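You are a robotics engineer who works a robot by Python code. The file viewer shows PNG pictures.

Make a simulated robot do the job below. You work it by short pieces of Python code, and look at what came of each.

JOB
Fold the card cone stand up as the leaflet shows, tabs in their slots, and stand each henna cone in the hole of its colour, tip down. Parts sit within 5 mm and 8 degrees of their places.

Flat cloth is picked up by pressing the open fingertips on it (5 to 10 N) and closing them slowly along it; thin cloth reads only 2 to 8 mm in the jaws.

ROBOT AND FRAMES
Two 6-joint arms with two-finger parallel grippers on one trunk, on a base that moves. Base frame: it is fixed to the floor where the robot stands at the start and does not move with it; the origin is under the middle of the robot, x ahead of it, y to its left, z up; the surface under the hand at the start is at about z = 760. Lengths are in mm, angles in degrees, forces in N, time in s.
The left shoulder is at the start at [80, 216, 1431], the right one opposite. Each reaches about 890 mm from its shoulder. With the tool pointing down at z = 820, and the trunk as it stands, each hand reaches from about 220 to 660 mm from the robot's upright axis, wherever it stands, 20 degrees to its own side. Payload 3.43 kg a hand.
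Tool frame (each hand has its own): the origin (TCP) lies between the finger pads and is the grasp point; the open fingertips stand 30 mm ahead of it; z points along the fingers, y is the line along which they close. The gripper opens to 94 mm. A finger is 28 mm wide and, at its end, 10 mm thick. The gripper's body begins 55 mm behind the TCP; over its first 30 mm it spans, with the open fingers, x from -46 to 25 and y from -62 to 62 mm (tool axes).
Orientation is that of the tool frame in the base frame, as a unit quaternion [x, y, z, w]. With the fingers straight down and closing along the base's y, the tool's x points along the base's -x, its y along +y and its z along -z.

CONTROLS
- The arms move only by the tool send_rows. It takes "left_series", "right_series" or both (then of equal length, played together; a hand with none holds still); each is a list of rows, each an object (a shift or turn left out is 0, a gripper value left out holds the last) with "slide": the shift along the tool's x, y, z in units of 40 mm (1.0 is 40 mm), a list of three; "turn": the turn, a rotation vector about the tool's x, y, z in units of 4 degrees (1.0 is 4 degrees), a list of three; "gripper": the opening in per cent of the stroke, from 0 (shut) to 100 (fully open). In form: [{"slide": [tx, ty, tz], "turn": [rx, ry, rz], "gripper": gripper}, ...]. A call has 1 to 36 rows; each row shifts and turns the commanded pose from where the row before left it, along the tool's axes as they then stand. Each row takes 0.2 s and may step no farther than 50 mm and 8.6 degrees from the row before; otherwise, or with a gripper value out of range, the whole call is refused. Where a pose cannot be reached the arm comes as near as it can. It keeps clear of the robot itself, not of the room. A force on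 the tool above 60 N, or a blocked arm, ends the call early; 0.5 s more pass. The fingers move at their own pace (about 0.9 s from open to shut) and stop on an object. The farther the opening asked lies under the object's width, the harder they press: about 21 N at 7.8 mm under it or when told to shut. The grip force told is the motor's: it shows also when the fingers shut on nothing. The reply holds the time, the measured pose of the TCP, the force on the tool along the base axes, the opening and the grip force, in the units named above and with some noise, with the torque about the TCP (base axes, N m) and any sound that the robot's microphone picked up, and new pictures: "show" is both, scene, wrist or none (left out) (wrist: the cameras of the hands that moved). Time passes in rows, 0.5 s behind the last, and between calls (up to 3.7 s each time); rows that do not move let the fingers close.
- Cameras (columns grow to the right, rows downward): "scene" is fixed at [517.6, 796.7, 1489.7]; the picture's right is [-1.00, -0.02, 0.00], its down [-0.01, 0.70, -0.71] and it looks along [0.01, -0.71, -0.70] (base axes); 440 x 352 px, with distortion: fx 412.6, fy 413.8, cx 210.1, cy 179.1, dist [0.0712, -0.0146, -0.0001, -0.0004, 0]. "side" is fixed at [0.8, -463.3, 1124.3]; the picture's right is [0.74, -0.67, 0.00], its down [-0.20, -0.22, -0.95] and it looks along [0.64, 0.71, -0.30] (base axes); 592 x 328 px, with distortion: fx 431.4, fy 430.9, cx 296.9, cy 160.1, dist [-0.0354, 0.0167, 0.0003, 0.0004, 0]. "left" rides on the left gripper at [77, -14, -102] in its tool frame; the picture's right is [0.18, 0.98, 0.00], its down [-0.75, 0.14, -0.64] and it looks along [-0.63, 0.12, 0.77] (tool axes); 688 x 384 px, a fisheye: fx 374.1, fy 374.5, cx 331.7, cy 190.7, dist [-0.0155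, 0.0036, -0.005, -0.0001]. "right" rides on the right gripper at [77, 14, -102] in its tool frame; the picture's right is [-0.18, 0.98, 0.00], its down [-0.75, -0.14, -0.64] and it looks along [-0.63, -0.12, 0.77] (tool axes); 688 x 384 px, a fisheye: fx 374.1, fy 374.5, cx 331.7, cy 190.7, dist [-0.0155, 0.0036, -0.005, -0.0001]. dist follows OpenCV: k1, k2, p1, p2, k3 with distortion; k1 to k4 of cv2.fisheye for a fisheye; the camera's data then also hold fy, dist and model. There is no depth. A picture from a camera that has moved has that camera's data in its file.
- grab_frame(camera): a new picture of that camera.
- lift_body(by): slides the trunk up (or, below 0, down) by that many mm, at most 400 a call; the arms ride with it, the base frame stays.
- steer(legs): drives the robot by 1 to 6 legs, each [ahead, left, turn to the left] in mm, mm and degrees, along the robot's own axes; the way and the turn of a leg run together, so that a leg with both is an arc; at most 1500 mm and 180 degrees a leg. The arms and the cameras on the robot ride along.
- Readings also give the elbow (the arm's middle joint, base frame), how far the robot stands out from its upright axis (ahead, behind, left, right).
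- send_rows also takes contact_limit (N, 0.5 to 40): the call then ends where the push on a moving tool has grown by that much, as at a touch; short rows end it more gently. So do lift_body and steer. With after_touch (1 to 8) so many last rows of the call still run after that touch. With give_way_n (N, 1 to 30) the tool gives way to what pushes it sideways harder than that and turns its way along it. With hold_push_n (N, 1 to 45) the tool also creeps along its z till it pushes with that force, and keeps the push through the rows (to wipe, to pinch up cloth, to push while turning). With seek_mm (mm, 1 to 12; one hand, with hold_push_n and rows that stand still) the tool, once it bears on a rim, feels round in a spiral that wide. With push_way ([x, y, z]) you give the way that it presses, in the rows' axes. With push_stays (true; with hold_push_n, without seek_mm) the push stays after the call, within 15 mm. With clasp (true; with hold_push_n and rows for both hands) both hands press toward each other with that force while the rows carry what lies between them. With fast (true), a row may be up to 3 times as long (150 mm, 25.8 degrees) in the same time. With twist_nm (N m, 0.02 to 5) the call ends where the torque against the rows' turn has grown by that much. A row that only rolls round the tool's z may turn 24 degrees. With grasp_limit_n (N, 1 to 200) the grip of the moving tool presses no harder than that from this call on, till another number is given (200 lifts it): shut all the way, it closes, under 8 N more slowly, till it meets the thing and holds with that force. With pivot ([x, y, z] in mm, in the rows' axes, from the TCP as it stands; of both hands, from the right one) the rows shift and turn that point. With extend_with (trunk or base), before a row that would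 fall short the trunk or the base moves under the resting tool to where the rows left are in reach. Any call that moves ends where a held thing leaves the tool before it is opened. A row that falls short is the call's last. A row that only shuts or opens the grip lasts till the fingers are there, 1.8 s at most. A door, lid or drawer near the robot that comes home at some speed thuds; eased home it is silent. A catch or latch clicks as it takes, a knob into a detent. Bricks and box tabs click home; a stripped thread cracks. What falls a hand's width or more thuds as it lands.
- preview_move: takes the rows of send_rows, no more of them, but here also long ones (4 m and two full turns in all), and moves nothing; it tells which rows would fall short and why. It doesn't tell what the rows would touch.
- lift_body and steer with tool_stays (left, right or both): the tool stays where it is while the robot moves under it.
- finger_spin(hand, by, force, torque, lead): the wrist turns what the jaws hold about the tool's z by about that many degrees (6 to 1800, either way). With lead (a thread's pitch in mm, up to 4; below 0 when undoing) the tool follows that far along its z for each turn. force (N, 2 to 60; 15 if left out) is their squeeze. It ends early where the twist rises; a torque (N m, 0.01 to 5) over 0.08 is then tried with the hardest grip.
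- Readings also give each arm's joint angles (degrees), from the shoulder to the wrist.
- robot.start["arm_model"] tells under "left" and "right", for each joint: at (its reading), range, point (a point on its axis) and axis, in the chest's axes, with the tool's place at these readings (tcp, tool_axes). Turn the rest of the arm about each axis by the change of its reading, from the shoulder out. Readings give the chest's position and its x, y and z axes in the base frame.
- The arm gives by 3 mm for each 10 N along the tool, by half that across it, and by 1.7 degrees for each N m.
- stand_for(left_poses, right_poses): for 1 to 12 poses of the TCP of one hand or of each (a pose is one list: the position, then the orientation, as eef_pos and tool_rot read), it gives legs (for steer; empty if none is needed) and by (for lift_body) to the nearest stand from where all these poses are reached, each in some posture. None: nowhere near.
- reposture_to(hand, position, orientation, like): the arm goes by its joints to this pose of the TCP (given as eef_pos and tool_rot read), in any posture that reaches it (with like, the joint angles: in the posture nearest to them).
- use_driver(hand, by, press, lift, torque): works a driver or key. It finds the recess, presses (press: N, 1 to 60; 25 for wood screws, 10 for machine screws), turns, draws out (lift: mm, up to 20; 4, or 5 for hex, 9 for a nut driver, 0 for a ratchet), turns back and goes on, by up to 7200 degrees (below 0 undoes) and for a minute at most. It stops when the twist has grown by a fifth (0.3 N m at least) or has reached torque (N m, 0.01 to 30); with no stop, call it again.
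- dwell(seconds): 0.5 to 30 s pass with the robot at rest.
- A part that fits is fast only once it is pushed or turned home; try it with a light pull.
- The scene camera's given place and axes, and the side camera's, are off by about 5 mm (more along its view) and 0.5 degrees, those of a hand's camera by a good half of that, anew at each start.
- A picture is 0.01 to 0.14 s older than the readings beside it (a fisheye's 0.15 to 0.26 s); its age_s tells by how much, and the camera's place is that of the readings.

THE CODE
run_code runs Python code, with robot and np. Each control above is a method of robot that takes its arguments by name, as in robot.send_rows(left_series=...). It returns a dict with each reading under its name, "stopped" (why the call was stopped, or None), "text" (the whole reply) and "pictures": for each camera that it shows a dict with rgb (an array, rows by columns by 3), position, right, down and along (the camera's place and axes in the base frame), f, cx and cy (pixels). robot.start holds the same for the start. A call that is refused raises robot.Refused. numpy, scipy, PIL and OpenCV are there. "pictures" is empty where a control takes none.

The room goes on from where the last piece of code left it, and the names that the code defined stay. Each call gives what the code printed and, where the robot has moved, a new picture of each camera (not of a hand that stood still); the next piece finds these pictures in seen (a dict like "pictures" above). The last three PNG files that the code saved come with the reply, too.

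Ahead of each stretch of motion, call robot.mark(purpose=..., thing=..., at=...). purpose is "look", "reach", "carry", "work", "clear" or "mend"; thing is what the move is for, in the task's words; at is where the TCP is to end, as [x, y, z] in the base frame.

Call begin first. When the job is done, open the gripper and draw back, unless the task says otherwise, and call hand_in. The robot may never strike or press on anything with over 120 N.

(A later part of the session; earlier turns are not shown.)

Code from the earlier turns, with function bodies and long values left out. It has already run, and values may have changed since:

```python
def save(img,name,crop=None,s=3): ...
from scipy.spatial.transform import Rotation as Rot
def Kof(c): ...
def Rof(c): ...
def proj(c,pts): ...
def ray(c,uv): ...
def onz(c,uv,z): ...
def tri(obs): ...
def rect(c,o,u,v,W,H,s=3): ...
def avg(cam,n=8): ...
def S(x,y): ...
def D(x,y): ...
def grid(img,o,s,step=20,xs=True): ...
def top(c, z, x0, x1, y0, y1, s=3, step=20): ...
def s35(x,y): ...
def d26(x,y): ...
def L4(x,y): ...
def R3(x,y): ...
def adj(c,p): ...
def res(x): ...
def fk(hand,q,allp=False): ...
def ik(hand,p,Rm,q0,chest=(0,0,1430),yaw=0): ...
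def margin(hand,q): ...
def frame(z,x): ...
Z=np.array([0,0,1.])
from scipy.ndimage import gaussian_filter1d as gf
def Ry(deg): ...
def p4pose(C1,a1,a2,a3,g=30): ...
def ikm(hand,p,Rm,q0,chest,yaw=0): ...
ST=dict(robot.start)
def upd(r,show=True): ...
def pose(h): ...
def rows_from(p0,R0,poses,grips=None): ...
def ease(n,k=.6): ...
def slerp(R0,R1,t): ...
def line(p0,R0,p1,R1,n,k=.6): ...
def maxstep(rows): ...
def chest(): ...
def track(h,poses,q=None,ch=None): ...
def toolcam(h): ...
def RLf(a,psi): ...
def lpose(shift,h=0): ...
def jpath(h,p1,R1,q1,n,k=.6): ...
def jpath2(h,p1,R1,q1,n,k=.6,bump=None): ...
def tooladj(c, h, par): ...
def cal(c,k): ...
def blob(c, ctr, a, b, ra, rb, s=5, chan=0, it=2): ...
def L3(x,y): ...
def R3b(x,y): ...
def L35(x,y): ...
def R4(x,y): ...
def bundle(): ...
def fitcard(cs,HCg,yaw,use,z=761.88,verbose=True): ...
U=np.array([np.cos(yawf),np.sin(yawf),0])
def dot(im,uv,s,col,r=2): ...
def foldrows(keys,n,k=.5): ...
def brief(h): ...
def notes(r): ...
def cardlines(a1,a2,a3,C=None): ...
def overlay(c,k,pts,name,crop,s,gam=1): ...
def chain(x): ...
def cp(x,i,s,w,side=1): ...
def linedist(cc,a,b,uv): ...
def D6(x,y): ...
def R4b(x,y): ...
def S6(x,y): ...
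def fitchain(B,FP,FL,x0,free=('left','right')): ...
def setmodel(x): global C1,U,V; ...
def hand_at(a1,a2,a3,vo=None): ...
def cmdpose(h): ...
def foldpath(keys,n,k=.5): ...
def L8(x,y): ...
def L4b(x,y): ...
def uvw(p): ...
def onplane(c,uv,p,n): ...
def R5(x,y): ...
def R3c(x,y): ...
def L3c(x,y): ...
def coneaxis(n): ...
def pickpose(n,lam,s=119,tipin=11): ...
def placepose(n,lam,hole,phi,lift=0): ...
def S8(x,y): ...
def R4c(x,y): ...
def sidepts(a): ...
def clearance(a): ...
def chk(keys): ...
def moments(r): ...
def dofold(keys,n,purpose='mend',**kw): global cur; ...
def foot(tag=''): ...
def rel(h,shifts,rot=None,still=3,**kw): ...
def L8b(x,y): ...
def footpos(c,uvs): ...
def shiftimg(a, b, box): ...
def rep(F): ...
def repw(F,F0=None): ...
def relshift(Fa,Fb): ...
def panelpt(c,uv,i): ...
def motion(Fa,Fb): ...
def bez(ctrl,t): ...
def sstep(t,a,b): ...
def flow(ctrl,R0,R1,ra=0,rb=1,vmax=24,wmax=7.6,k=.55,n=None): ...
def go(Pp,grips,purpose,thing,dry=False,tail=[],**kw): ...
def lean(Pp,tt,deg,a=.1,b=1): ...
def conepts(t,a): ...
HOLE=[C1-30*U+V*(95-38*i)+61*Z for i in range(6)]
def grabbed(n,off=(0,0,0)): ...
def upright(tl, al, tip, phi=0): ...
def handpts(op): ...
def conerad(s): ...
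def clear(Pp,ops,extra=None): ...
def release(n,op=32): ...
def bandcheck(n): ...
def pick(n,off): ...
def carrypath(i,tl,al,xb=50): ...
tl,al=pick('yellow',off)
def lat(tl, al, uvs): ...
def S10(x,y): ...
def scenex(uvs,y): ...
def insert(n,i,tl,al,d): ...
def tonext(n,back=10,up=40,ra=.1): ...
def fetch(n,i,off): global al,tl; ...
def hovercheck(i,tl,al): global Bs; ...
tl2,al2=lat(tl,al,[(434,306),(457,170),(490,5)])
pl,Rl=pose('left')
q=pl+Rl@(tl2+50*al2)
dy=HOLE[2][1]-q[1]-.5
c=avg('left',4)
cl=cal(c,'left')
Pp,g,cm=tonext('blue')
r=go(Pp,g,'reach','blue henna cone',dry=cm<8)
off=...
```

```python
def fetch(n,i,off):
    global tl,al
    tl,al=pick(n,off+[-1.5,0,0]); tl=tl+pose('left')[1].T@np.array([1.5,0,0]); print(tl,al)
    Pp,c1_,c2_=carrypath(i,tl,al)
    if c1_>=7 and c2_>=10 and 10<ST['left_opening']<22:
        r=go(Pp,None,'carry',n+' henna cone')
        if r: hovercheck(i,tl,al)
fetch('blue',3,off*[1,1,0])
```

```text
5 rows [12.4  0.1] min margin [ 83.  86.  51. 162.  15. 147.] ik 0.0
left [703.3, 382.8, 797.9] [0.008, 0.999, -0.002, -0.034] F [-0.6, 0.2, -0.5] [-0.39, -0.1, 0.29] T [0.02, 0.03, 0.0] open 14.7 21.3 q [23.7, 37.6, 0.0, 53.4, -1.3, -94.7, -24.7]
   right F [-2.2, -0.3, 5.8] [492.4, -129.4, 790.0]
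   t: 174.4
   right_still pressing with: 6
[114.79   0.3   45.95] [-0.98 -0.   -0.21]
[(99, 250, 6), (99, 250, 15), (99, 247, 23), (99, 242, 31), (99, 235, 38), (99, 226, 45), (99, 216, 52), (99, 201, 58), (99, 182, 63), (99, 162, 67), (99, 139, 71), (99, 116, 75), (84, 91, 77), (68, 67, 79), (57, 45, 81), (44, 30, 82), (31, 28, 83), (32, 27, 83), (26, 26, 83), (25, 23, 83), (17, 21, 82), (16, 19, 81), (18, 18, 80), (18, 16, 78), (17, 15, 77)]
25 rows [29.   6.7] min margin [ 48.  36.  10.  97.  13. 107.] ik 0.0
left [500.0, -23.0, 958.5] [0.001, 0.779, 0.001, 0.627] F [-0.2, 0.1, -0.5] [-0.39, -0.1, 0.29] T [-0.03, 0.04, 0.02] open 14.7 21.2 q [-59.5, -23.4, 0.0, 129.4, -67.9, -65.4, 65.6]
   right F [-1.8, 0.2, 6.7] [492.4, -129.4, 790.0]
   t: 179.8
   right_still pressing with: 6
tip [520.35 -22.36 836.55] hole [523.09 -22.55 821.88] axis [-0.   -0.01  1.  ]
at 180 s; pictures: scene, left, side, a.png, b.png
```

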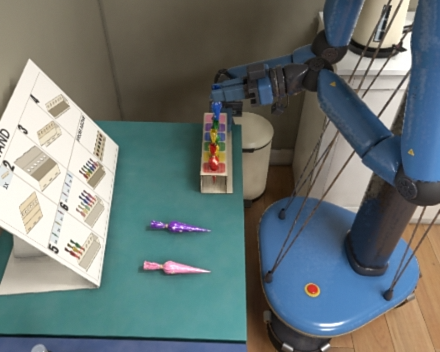

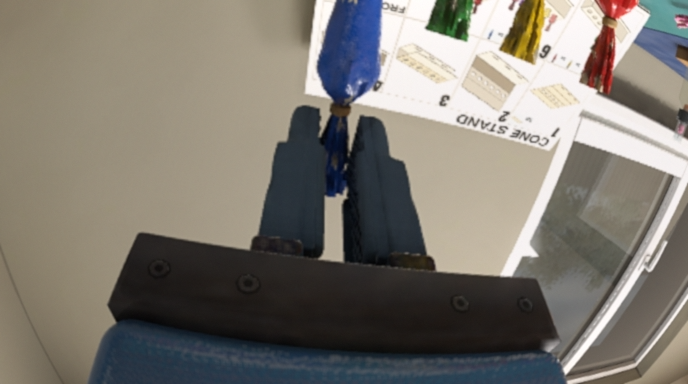

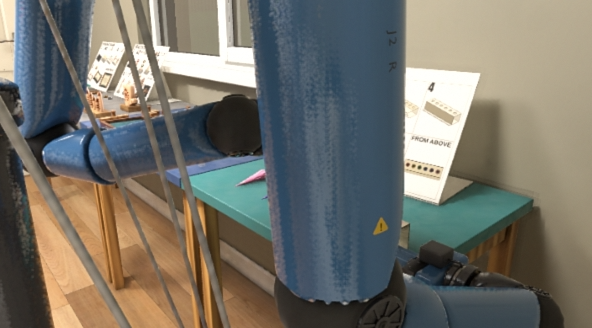

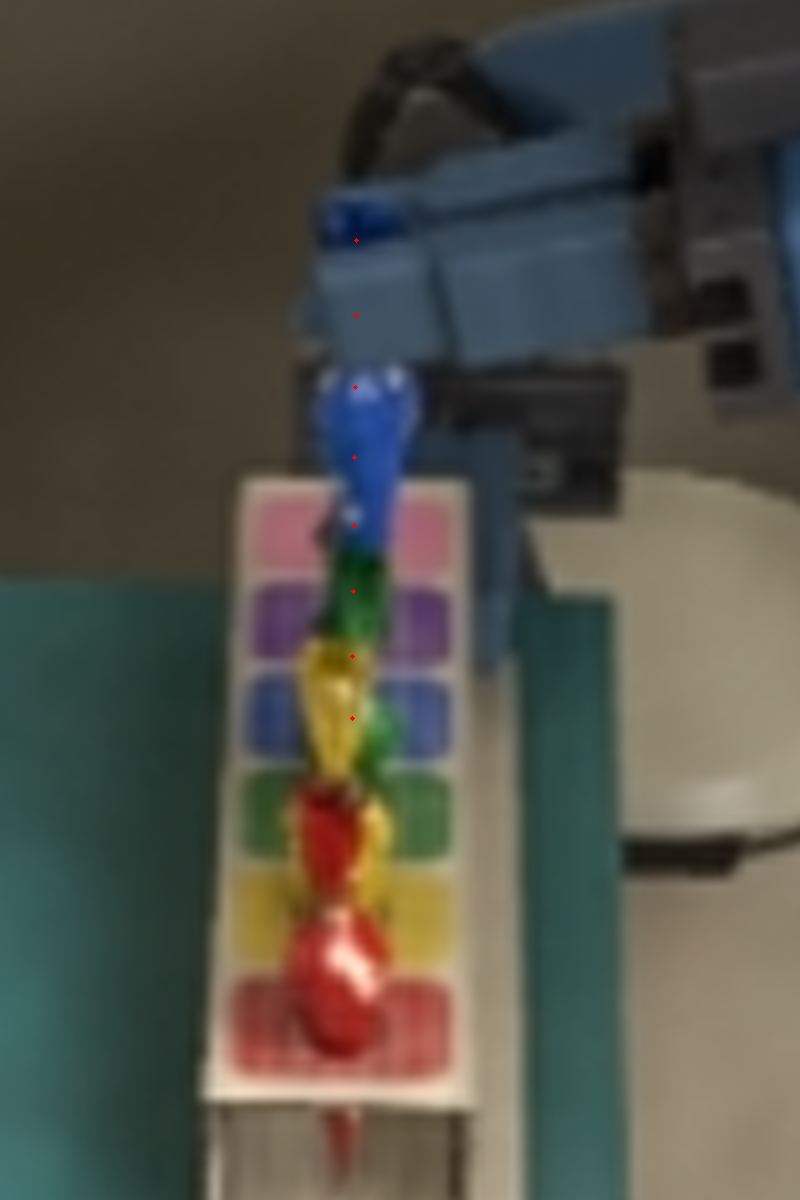

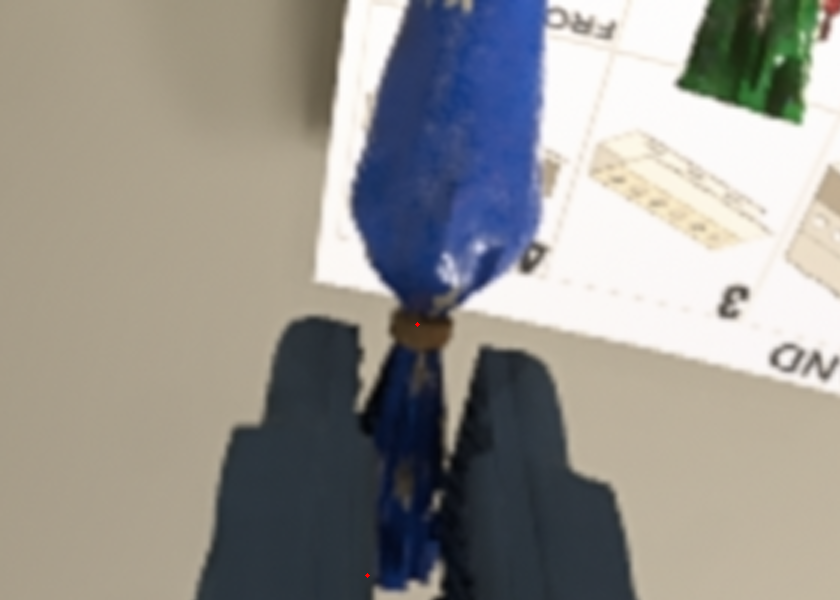

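```python
def insert2(n,i,tl,al,dx):
    p0,R0=pose('left'); a=R0@al; q=p0+R0@(tl+50*al); dy=HOLE[i][1]-q[1]-.3
    rx=np.clip(np.arctan2(a[1],a[2])*.7,-.04,.04); print('dy',dy,'lean',np.degrees(rx))
    depth=(p0+R0@tl)[2]-759.0; d=np.array([dx,dy,0]); Pp=[]
    for t in np.r_[np.linspace(0,.9,15)[1:],.935,.96,.98,1]:
        w=min(1,t*5); Rx=Rot.from_rotvec([rx*w,0,0]).as_matrix(); Pp.append((q+Rx@(p0-q)+d*w-Z*depth*t,Rx@R0))
    r=go(Pp,None,'carry',n+' henna cone',contact_limit=2.2)
    pl,Rl=pose('left'); tip=pl+Rl@tl; print('tip',tip,'hole',HOLE[i],Rl@al); return tip
tl2,al2=lat(tl,al,[(421,330),(447,200),(477,5)])
tip=insert2('blue',3,tl2,al2,2.5)
c=avg('left',4); overlay(c,'left',np.array([HOLE[i]+Z*s for i in range(4) for s in np.arange(0,80,10)]),'c.png',(290,0,660,240),4)
```

```text
[100.  83.  58. 122.] [-1.3 -1.3 -2.4  0. ] tip y -4.5 slope deg 2.0
dy 2.6497447496093516 lean 1.3072269038470856
18 rows [5.1 0.4] min margin [48. 42. 18. 89. 50. 93.] ik 0.0
left [503.2, -24.6, 884.9] [0.006, 0.78, 0.008, 0.626] F [0.3, -0.4, -0.8] [-0.39, -0.1, 0.29] T [0.01, 0.0, 0.01] open 14.7 21.2 q [-59.0, -23.4, 0.0, 116.4, -74.0, -60.9, 78.2]
   right F [-0.6, 0.6, 5.5] [492.4, -129.4, 790.1]
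   t: 183.6
   right_still pressing with: 6
   stopped in row 16 (left hand): the force on the tool changed by as much as was asked; the commanded pose now lies on the row's line, as far along as the tool got
tip [523.21 -26.62 762.83] hole [523.09 -22.55 821.88] [0.   0.02 1.  ]
at 184 s; pictures: scene, right, left, side, c.png
```

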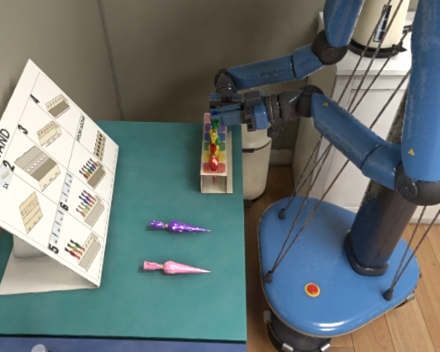

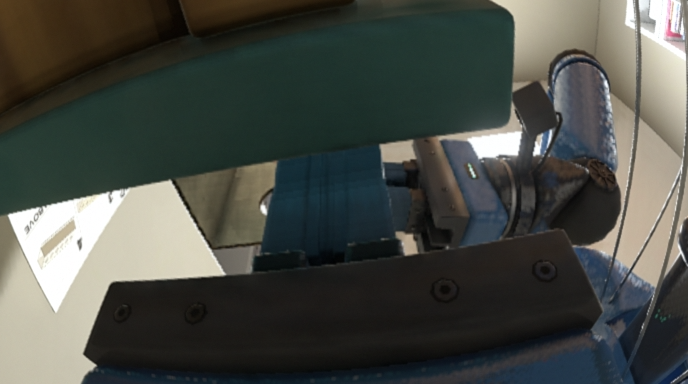

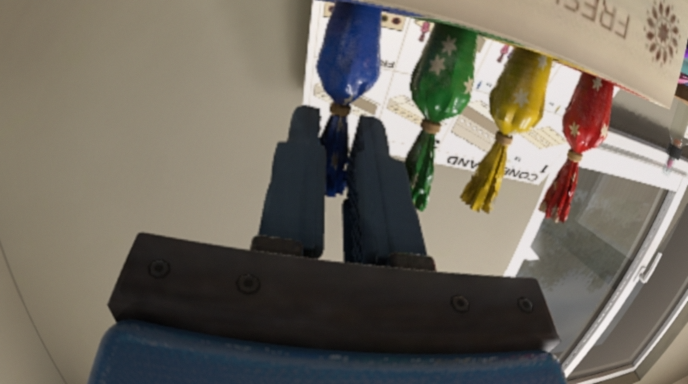

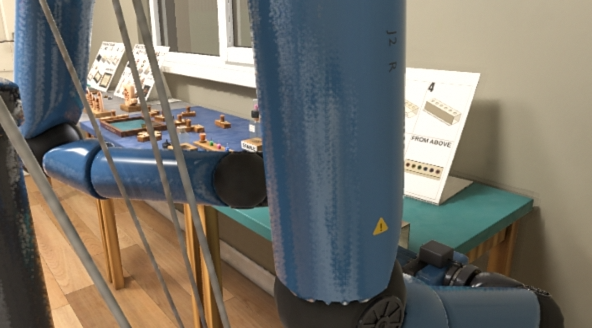

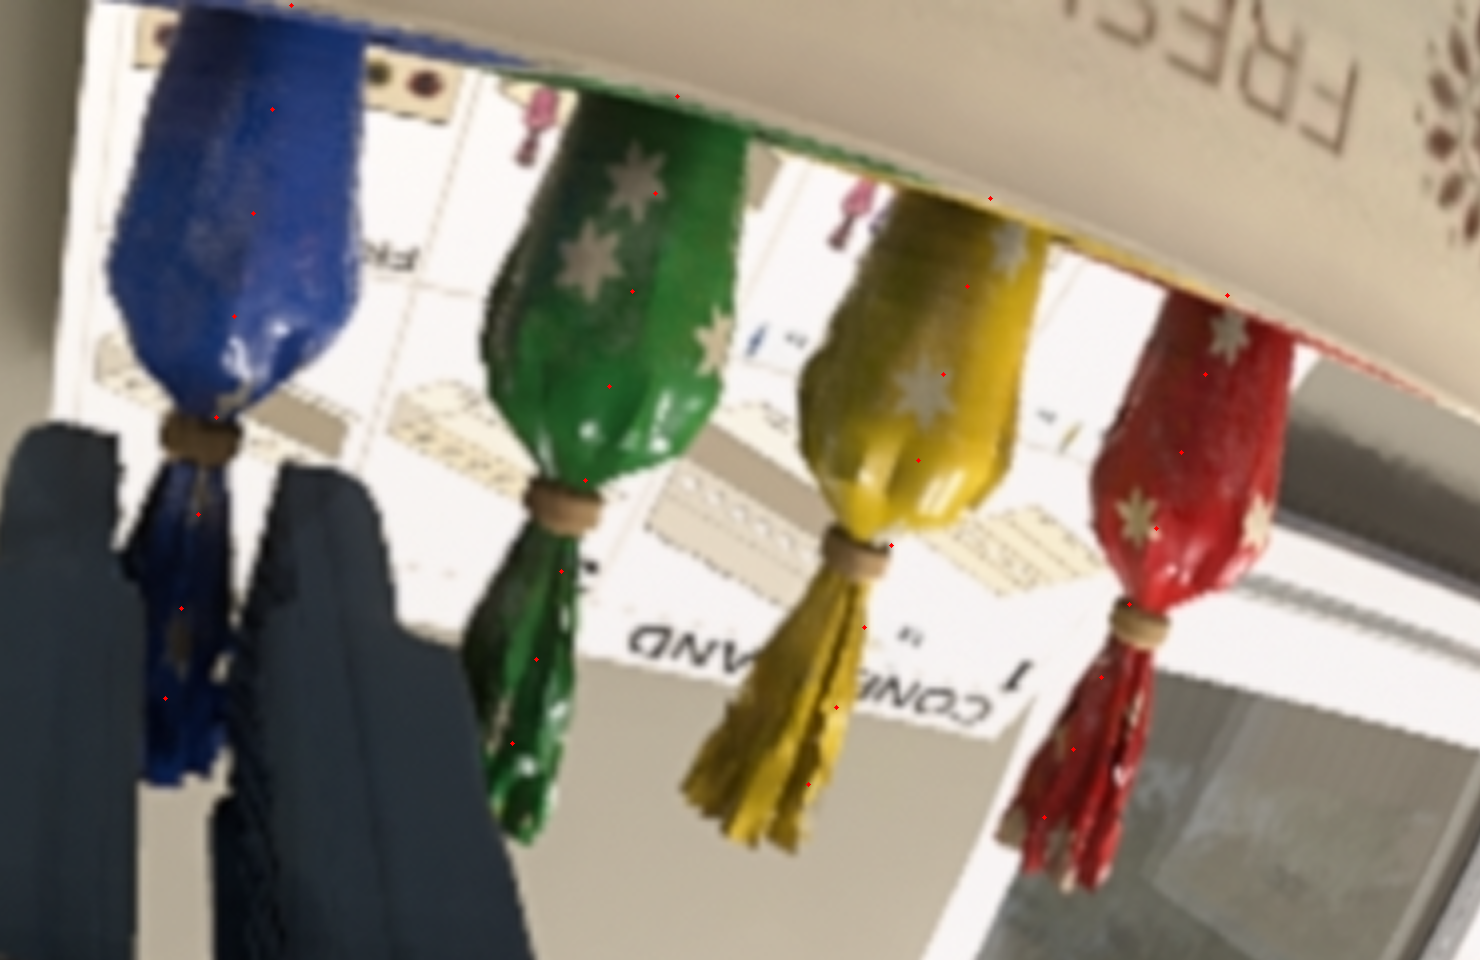

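```python
placed=[0,1,2,3]; LAM=1
release('blue',30)
Pp,g,cm=tonext('purple'); g[:3]=[30]*3
r=go(Pp,g,'reach','purple henna cone',dry=cm<8)
if r: off=bandcheck('purple')
```

```text
t: 184.3
   left_mean force: [-0.38, 0.02, 0.16]
   right_mean force: [-0.8, -0.2, 6.15]
   right_still pressing with: 6
[(5, 51, 113), (4, 64, 126), (4, 81, 143), (16, 94, 156), (20, 98, 160), (23, 97, 159), (25, 93, 155), (27, 88, 149), (30, 82, 142), (35, 76, 133), (42, 71, 122), (48, 67, 111), (58, 71, 98), (70, 79, 85), (81, 90, 72), (91, 101, 57), (98, 108, 41)]
17 rows [27.3  7.2] min margin [46. 41.  9. 91.  3. 95.] ik 0.0
left [645.4, 226.3, 828.8] [0.011, 1.0, -0.002, -0.009] F [0.7, 0.4, -0.4] [-0.38, 0.02, 0.16] T [0.03, 0.0, -0.02] open 39.0 0.2 q [9.1, 18.0, 0.0, 91.4, -0.2, -110.3, -10.4]
   right F [-0.1, -0.4, 6.4] [492.4, -129.4, 790.0]
   t: 188.1
   right_still pressing with: 6
purple band [345.23  77.65] 127 offset [0.4  2.94 0.62]
at 188 s; pictures: scene, right, left, side, a.png
```

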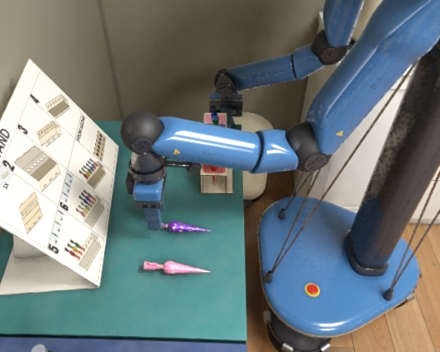

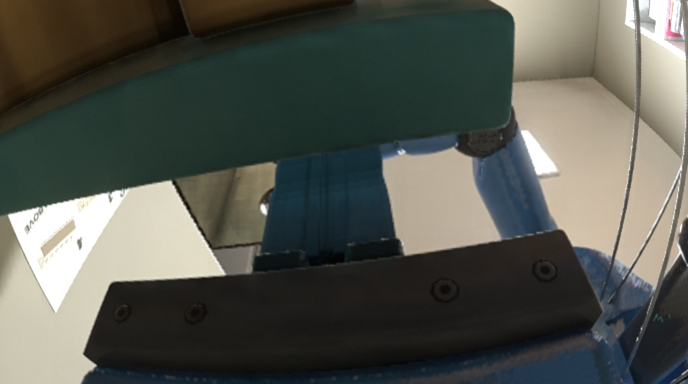

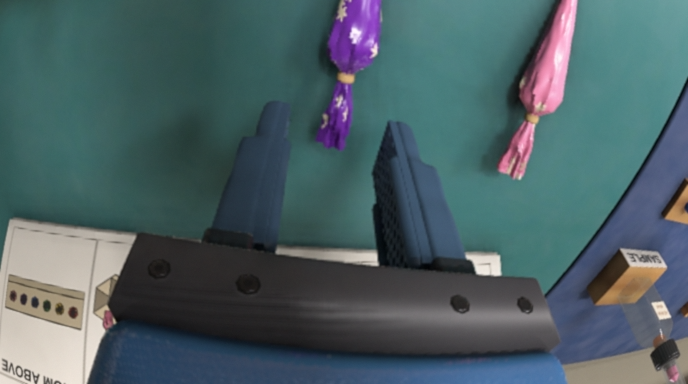

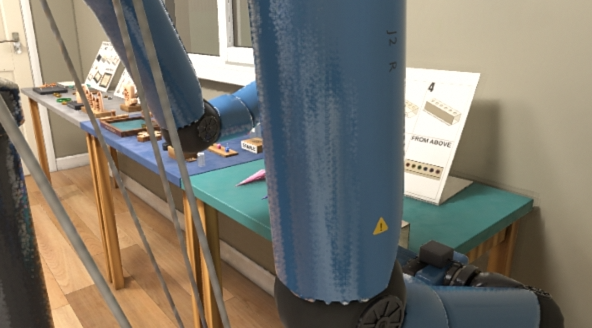

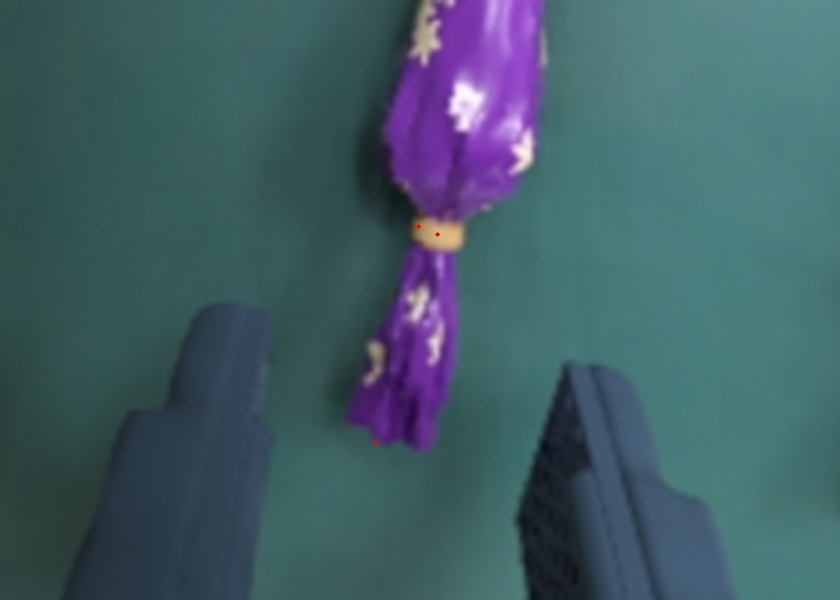

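```python
fetch('purple',4,off*[1,1,0])
```

```text
5 rows [11.   0.1] min margin [ 98.  83.  56. 164.   6. 161.] ik 0.0
left [643.8, 232.0, 796.6] [0.01, 1.0, 0.003, -0.009] F [-0.6, -0.4, 0.4] [-0.38, 0.02, 0.16] T [0.02, 0.0, 0.01] open 15.0 21.7 q [9.6, 16.9, 0.0, 87.0, -0.5, -104.8, -11.0]
   right F [0.2, 0.0, 5.5] [492.4, -129.4, 790.0]
   t: 189.9
   right_still pressing with: 6
[115.55  -0.19  38.49] [-0.99  0.   -0.15]
[(99, 98, 5), (97, 99, 14), (92, 101, 20), (89, 101, 27), (85, 97, 33), (81, 91, 38), (77, 85, 43), (71, 79, 48), (65, 72, 53), (59, 64, 58), (55, 55, 62), (53, 44, 66), (50, 32, 70), (38, 19, 73), (26, 16, 77), (23, 21, 80), (26, 24, 82), (31, 26, 83), (26, 26, 83), (25, 24, 83), (19, 21, 82), (17, 19, 81), (18, 18, 80), (18, 16, 78), (17, 15, 77)]
25 rows [26.6  7. ] min margin [ 43.  34.  10.  90.   9. 102.] ik 0.0
left hand would fall short: row 25 (row 25: the arm would meet the robot's body; short by 9.0 mm and 0.0 degrees; no clear posture reaches the last pose from here; it does with the base -71.0 mm ahead and 71.0 to the left; it does with the tool turned by [-2.0, 0.0, -15.0] degrees about the base axes; with extend_with the robot looks for a place from which the rows are in reach)
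at 190 s; pictures: scene, left, side
```

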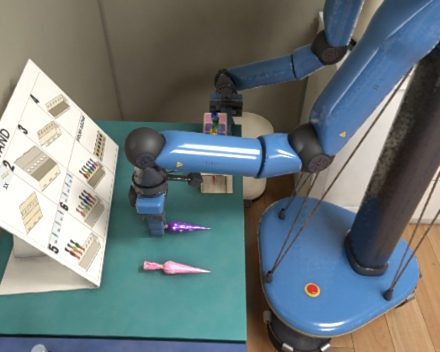

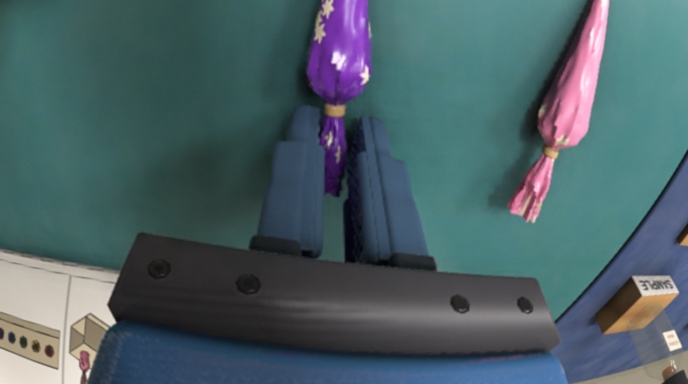

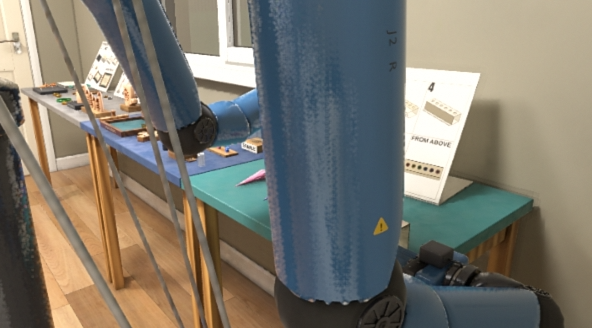

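```python
def carrypath(i,tl,al,xb=50,phi=0,verbose=True):
    p0,R0=pose('left'); tip1=HOLE[i]+15*Z; p1,R1=upright(tl,al,tip1,phi); tip0=p0+R0@tl
    ctrl=[tip0,tip0+[0,-3,55],np.array([565,max(tip0[1]-80,150),850]),np.array([tip1[0]+xb+15,min(120,tip1[1]+110),845]),tip1+[xb+10,-5,8],tip1]
    td=np.linspace(0,1,300); tp=bez(ctrl,td); j=np.argmax(tp[:,1]<85); rb=min(td[j],.8)
    Rs=[slerp(R0,R1,a) for a in sstep(td,.03,rb)]; pd=np.array([q-Rm@tl for q,Rm in zip(tp,Rs)])
    ang=np.degrees(Rot.from_matrix(R0.T@R1).magnitude())
    ds=gf(np.maximum(np.linalg.norm(np.diff(pd,axis=0),axis=1)/30,np.diff(sstep(td,.03,rb))*ang/7.2),10,mode='nearest'); s=np.r_[0,np.cumsum(ds)]
    n=int(np.ceil(s[-1]*1.3))+1; tt=np.interp(ease(n,.65)*s[-1],s,td)
    Pp=[]
    for q,a in zip(bez(ctrl,tt),sstep(tt,.03,rb)): Rm=slerp(R0,R1,a); Pp.append((q-Rm@tl,Rm))
    e1=np.array([0,1,0.]); e2=np.cross(al,e1)
    ex=np.array([tl+s_*al+conerad(s_)*(np.cos(w)*e1+np.sin(w)*e2) for s_ in range(0,139,10) for w in np.arange(0,6.2,.8)])
    cl_=clear(Pp,[16]*n,ex)
    if verbose: print(cl_)
    return Pp,min(c[0] for c in cl_),min(c[1] for c in cl_)
for i in(4,5):
  for phi in(-6,-10,-14,-18,-22,-26,15,30):
    Pp,a_,b_=carrypath(i,tl,al,phi=phi,verbose=False); p,Rm=Pp[-1]
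    Pq=Pp+[(p-Z*s+[-2,-2,0],Rm) for s in(25,50,77)]+[(p-Z*30-Rm[:,2]*10,Rm)]
    t=robot.preview_move(left_series=rows_from(*pose('left'),Pq))['text']; print(i,phi,len(Pp),a_,b_,t[:130])
```

```text
4 -6 24 17 15 left hand would fall short: row 28 (row 28: the arm would meet the robot's body; short by 43.0 mm and 0.0 degrees; no clear postur
4 -10 24 17 15 every row is in reach
4 -14 24 17 15 every row is in reach
4 -18 24 18 15 every row is in reach
4 -22 24 18 15 every row is in reach
4 -26 25 18 15 every row is in reach
4 15 24 17 15 left hand would fall short: row 22, 23, 24, 28 (row 22: the arm would meet the robot's body; short by 16.0 mm and 0.0 degrees; no 
4 30 25 17 15 left hand would fall short: row 22, 23, 24, 25, 26, 27, 29 (row 22: the arm would meet the robot's body; short by 16.0 mm and 0.0 
5 -6 26 22 12 left hand would fall short: row 25, 26, 27, 29, 30 (row 25: the arm would meet the robot's body; short by 7.0 mm and 0.0 degrees; 
5 -10 26 23 12 left hand would fall short: row 26, 27, 29, 30 (row 26: the arm would meet the robot's body; short by 6.0 mm and 0.0 degrees; no c
5 -14 26 23 12 left hand would fall short: row 30 (row 30: the arm would meet the robot's body; short by 32.0 mm and 0.0 degrees; no clear postur
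5 -18 26 23 12 every row is in reach
5 -22 26 23 13 every row is in reach
5 -26 26 23 13 every row is in reach
5 15 26 22 12 left hand would fall short: row 22, 23, 24, 25, 26, 27, 30 (row 22: the arm would meet the robot's body; short by 15.0 mm and 0.0 
5 30 27 22 13 left hand would fall short: row 22, 23, 24, 25, 26, 27, 28, 29, 31 (row 22: the arm would meet the robot's body; short by 9.0 mm a
at 190 s; pictures: scene, side
```

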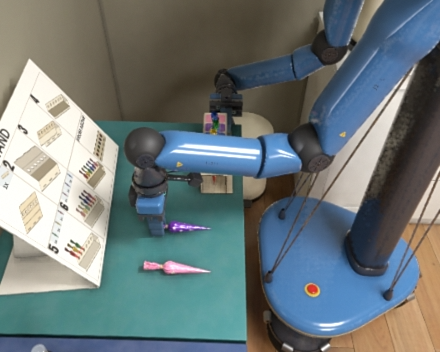

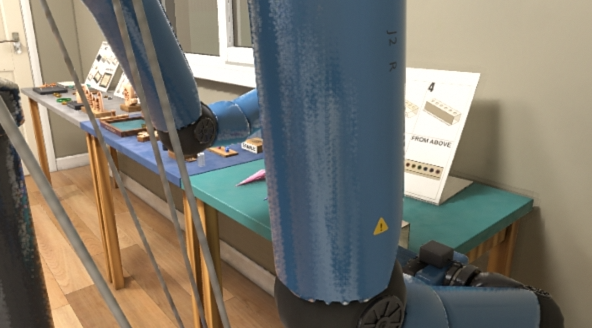

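```python
Pp,c1_,c2_=carrypath(4,tl,al,phi=-10)
r=go(Pp,None,'carry','purple henna cone')
def hovercheck(i,tl,al):
    global Bs
    pl,Rl=pose('left'); tip=pl+Rl@tl; print('tip',tip,'hole',HOLE[i],'axis',Rl@al)
    Bs={k:avg(k,5) for k in('scene','left')}
    pts=np.array([HOLE[i]+Z*s for s in np.arange(0,160,20)])
    overlay(Bs['scene'],'scene',pts,'a.png',(180,55,260,175),10); overlay(Bs['left'],'left',conepts(tip,Rl@al),'b.png',(200,0,480,200),3)
if r: hovercheck(4,tl,al)
```

```text
[(99, 98, 5), (97, 100, 14), (93, 102, 22), (89, 99, 29), (86, 93, 35), (82, 87, 41), (77, 80, 47), (70, 72, 52), (65, 64, 57), (61, 55, 62), (58, 44, 66), (50, 31, 70), (39, 19, 73), (29, 16, 76), (23, 21, 79), (27, 24, 82), (29, 26, 83), (26, 26, 83), (27, 24, 83), (19, 22, 82), (18, 19, 81), (18, 18, 80), (19, 16, 78), (17, 15, 77)]
24 rows [26.1  7. ] min margin [ 48.  34.  10.  96.   8. 106.] ik 0.0
left [502.9, -57.2, 956.0] [0.07, 0.758, -0.055, 0.646] F [-1.2, 0.2, -0.3] [-0.38, 0.02, 0.16] T [0.04, -0.02, 0.01] open 15.0 21.2 q [-58.4, -23.5, 0.0, 127.4, -67.0, -53.2, 64.5]
   right F [0.1, 0.4, 6.1] [492.4, -129.4, 790.0]
   t: 195.2
   right_still pressing with: 6
tip [522.32 -60.03 835.8 ] hole [522.62 -60.55 821.88] axis [ 0.01 -0.01  1.  ]
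at 195 s; pictures: scene, left, side, a.png, b.png
```

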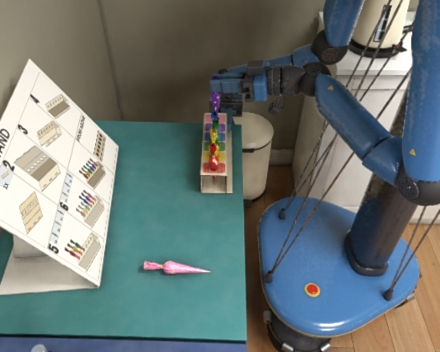

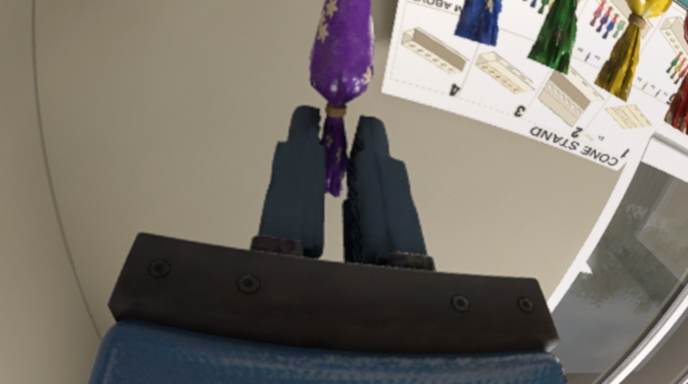

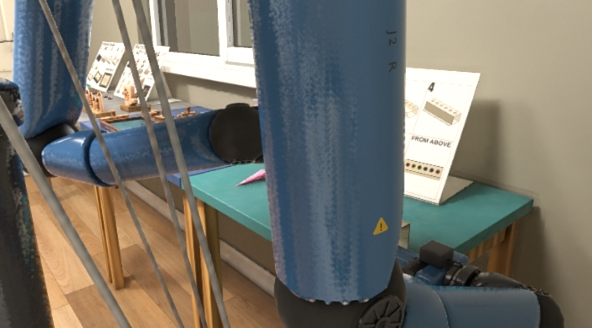

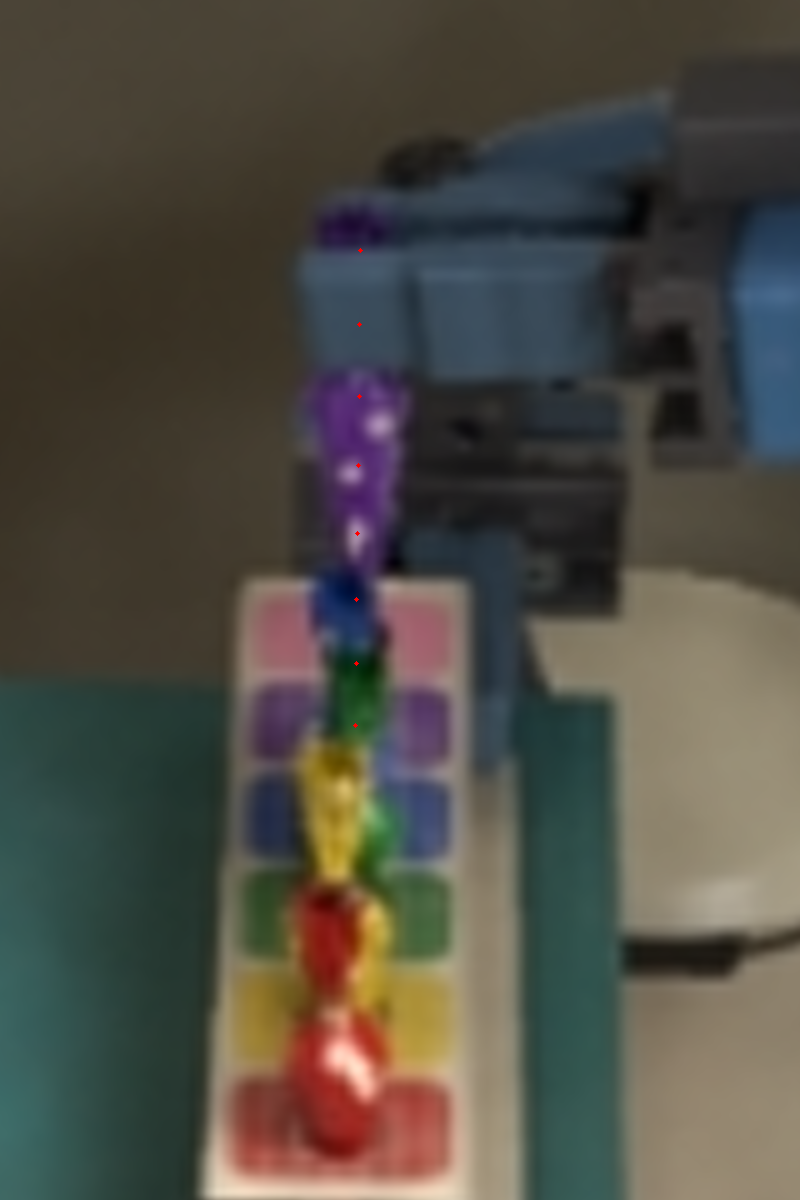

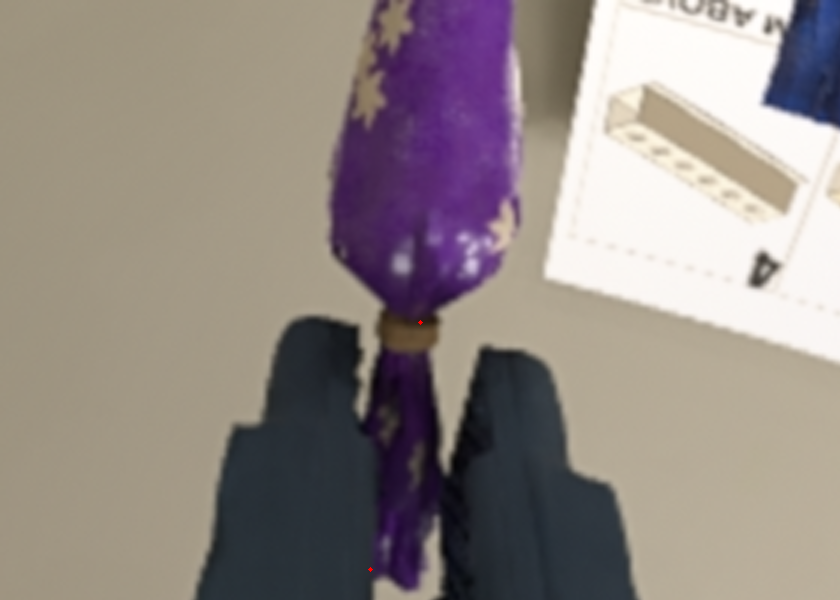

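```python
tl2,al2=lat(tl,al,[(408,333),(426,200),(443,5)])
def insert2(n,i,tl,al,dx,yaw=0,dry=False):
    p0,R0=pose('left'); a=R0@al; q=p0+R0@(tl+50*al); dy=HOLE[i][1]-q[1]+.3
    rx=np.clip(np.arctan2(a[1],a[2])*.85,-.09,.09); print('q',q,'dy',dy,'lean',np.degrees(rx))
    depth=(p0+R0@tl)[2]-759.0; d=np.array([dx,dy,0]); Pp=[]
    for t in np.r_[np.linspace(0,.9,15)[1:],.935,.96,.98,1]:
        w=min(1,t*4.5); Rx=Rot.from_rotvec([0,0,np.radians(yaw)*w]).as_matrix()@Rot.from_rotvec([rx*w,0,0]).as_matrix(); Pp.append((q+Rx@(p0-q)+d*w-Z*depth*t,Rx@R0))
    print([(p+Rm@tl).round(1) for p,Rm in Pp[:4]], clear(Pp[-2:],[16,16]))
    r=go(Pp,None,'carry',n+' henna cone',contact_limit=2.2,dry=dry)
    pl,Rl=pose('left'); tip=pl+Rl@tl; print('tip',tip,'hole',HOLE[i],Rl@al); return r
r=insert2('purple',4,tl2,al2,0,dry=True)
```

```text
[100.  82.  58. 122.] [-3.  -4.1 -6.8  0. ] tip y -12.8 slope deg 5.9
q [521.23 -67.77 885.48] dy 7.524346342843169 lean 4.515889949298237
[array([520.1, -69.1, 830.7]), array([520.1, -65.8, 825.7]), array([520.1, -62.5, 820.7]), array([520.1, -60.9, 815.8])] [(9, 39, 101), (9, 38, 100)]
18 rows [4.9 1.3] min margin [48. 42. 21. 87. 62. 96.] ik 0.0
every row is in reach
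tip [520.09 -72.4  835.71] hole [522.62 -60.55 821.88] [0.02 0.09 1.  ]
at 195 s; pictures: scene, side
```

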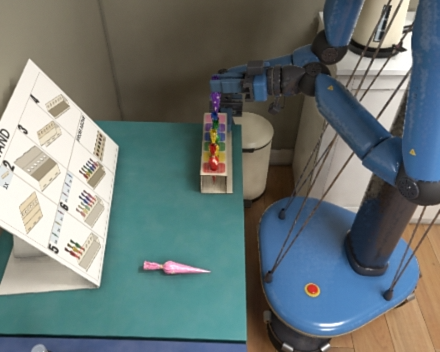

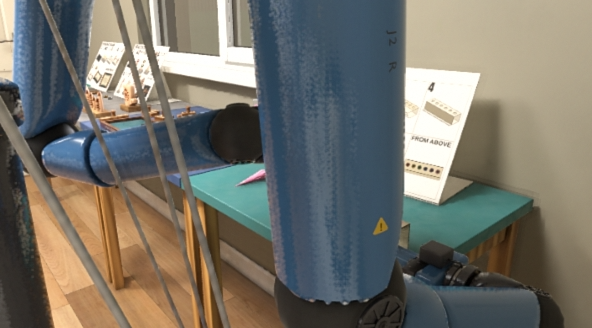

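```python
def insert2(n,i,tl,al,dx,dry=False):
    p0,R0=pose('left'); a=R0@al; q=p0+R0@(tl+50*al); dy=HOLE[i][1]-q[1]-.2
    rx=np.clip(np.arctan2(a[1],a[2])*.85,-.1,.1); print('q',q,'dy',dy,'lean',np.degrees(rx))
    depth=(p0+R0@tl)[2]-759.0; d=np.array([dx,dy,0]); Pp=[]
    ts=np.r_[.02,.055,np.linspace(.11,.9,13),.935,.96,.98,1]; ws=np.r_[.35,.75,np.ones(len(ts)-2)]
    for t,w in zip(ts,ws):
        Rx=Rot.from_rotvec([rx*w,0,0]).as_matrix(); Pp.append((q+Rx@(p0-q)+d*w-Z*depth*t,Rx@R0))
    print([(p+Rm@tl).round(1) for p,Rm in Pp[:4]], clear(Pp[-2:],[16,28]))
    r=go(Pp,None,'carry',n+' henna cone',contact_limit=2.2,dry=dry)
    pl,Rl=pose('left'); tip=pl+Rl@tl; print('tip',tip,'hole',HOLE[i],Rl@al); return r
r=insert2('purple',4,tl2,al2,0)
c=avg('left',4); overlay(c,'left',np.array([HOLE[i]+Z*s for i in range(5) for s in np.arange(0,80,10)]),'c.png',(290,0,688,240),4)
save(avg('scene',4),'a.png',(180,75,260,205),8)
```

```text
q [521.23 -67.77 885.48] dy 7.024346342843169 lean 4.515889949298237
[array([520.1, -68.6, 834.1]), array([520.1, -64.2, 831.3]), array([520.1, -61.4, 827.1]), array([520.1, -61.4, 822. ])] [(9, 39, 101), (5, 37, 99)]
19 rows [5.  1.8] min margin [48. 42. 20. 87. 61. 96.] ik 0.0
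left [503.5, -56.5, 884.8] [0.093, 0.757, -0.03, 0.646] F [0.6, -0.4, 0.9] [-0.38, 0.02, 0.16] T [-0.04, 0.02, 0.02] open 15.0 20.8 q [-58.5, -23.4, 0.0, 114.4, -76.7, -49.9, 76.2]
   right F [-0.3, -0.1, 6.2] [492.5, -129.4, 790.1]
   t: 199.4
   right_still pressing with: 6
   stopped in row 19 (left hand): the force on the tool changed by as much as was asked; the commanded pose now lies on the row's line, as far along as the tool got
tip [521.54 -63.6  763.88] hole [522.62 -60.55 821.88] [0.02 0.03 1.  ]
at 199 s; pictures: scene, right, left, side, c.png, a.png
```

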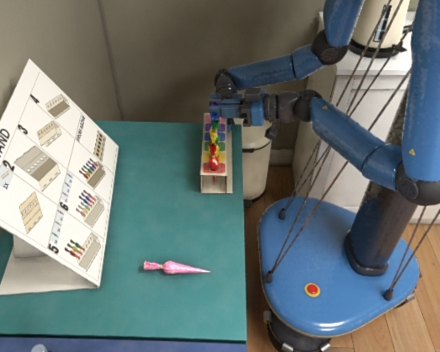

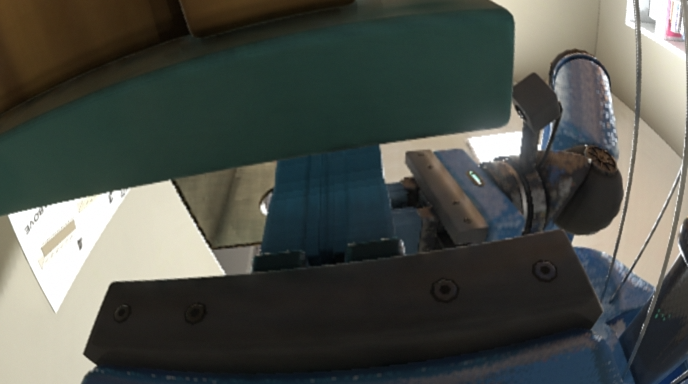

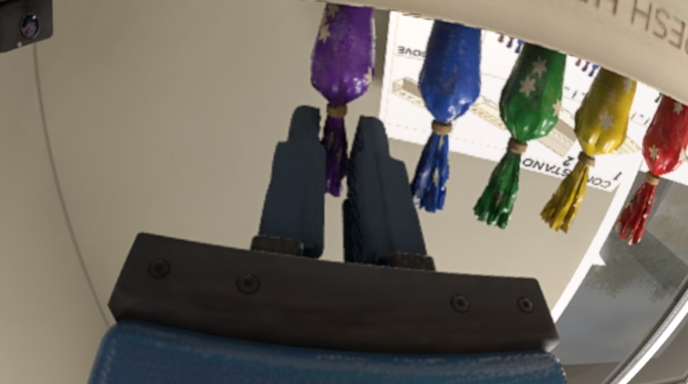

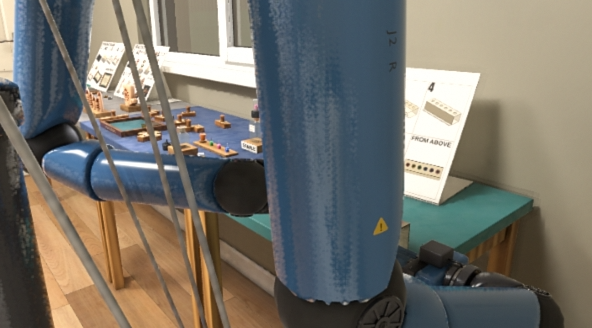

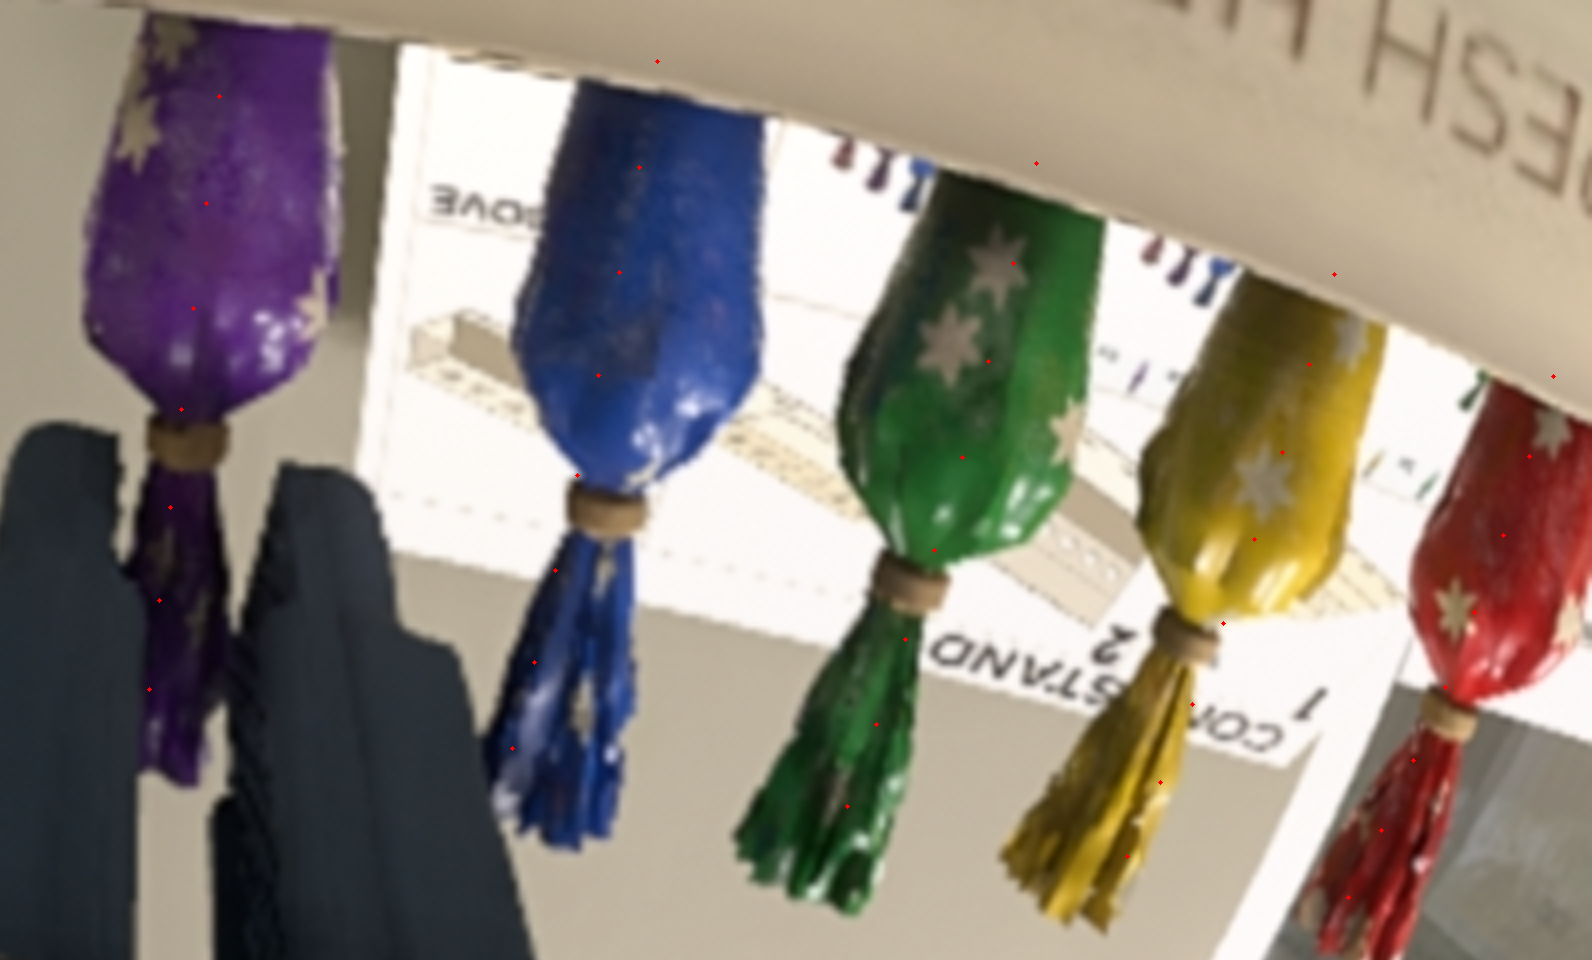

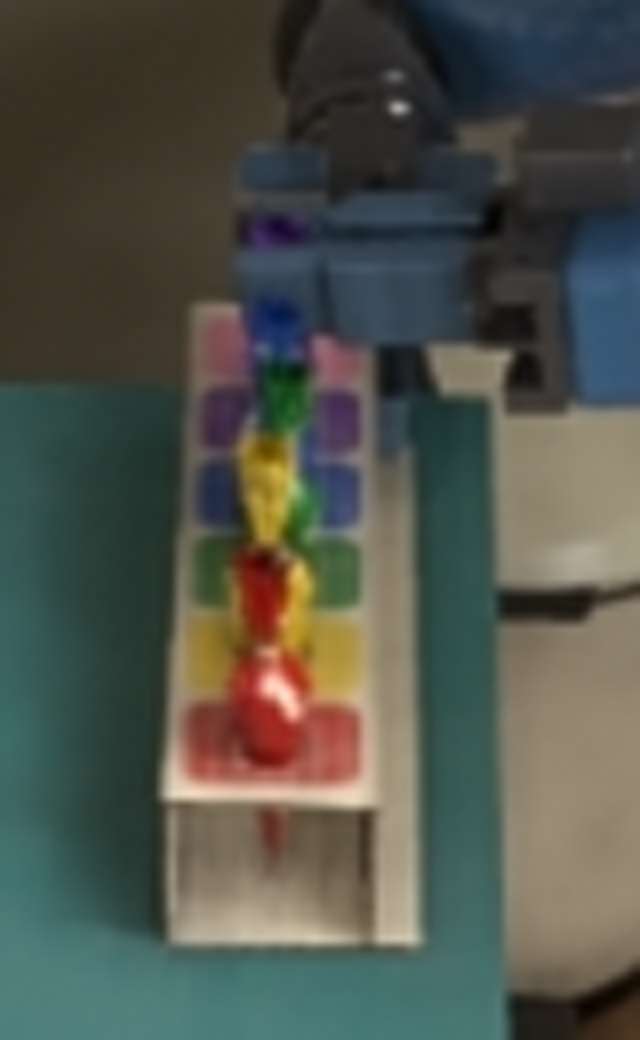

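```python
placed=[0,1,2,3,4]; LAM=4
release('purple',28)
Pp,g,cm=tonext('pink',back=4); g[:3]=[28]*3
r=go(Pp,g,'reach','pink henna cone',dry=cm<8)
if r: off=bandcheck('pink')
```

```text
t: 200.2
   left_mean force: [0.0, -0.52, 0.15]
   right_mean force: [-0.46, 0.49, 6.09]
   right_still pressing with: 6
[(2, 47, 109), (1, 60, 121), (3, 76, 138), (10, 84, 150), (16, 87, 155), (19, 91, 155), (20, 91, 153), (24, 87, 148), (27, 82, 143), (30, 77, 135), (51, 76, 127), (68, 86, 118), (94, 106, 107), (99, 128, 96), (99, 151, 84), (99, 172, 72), (99, 187, 58), (99, 192, 42)]
18 rows [35.8  7.3] min margin [48. 39.  9. 88.  3. 97.] ik 0.0
left [645.7, 333.8, 832.5] [0.008, 0.999, -0.002, -0.036] F [-0.5, -0.2, -0.1] [0.0, -0.52, 0.15] T [-0.04, 0.02, -0.01] open 38.8 0.1 q [21.2, 24.4, 0.0, 81.9, -1.4, -110.3, -22.5]
   right F [0.4, 0.2, 6.3] [492.5, -129.4, 790.0]
   t: 204.4
   right_still pressing with: 6
pink band [332.29  78.36] 157 offset [ 0.41  1.34 -0.61]
at 204 s; pictures: scene, right, left, side, a.png
```

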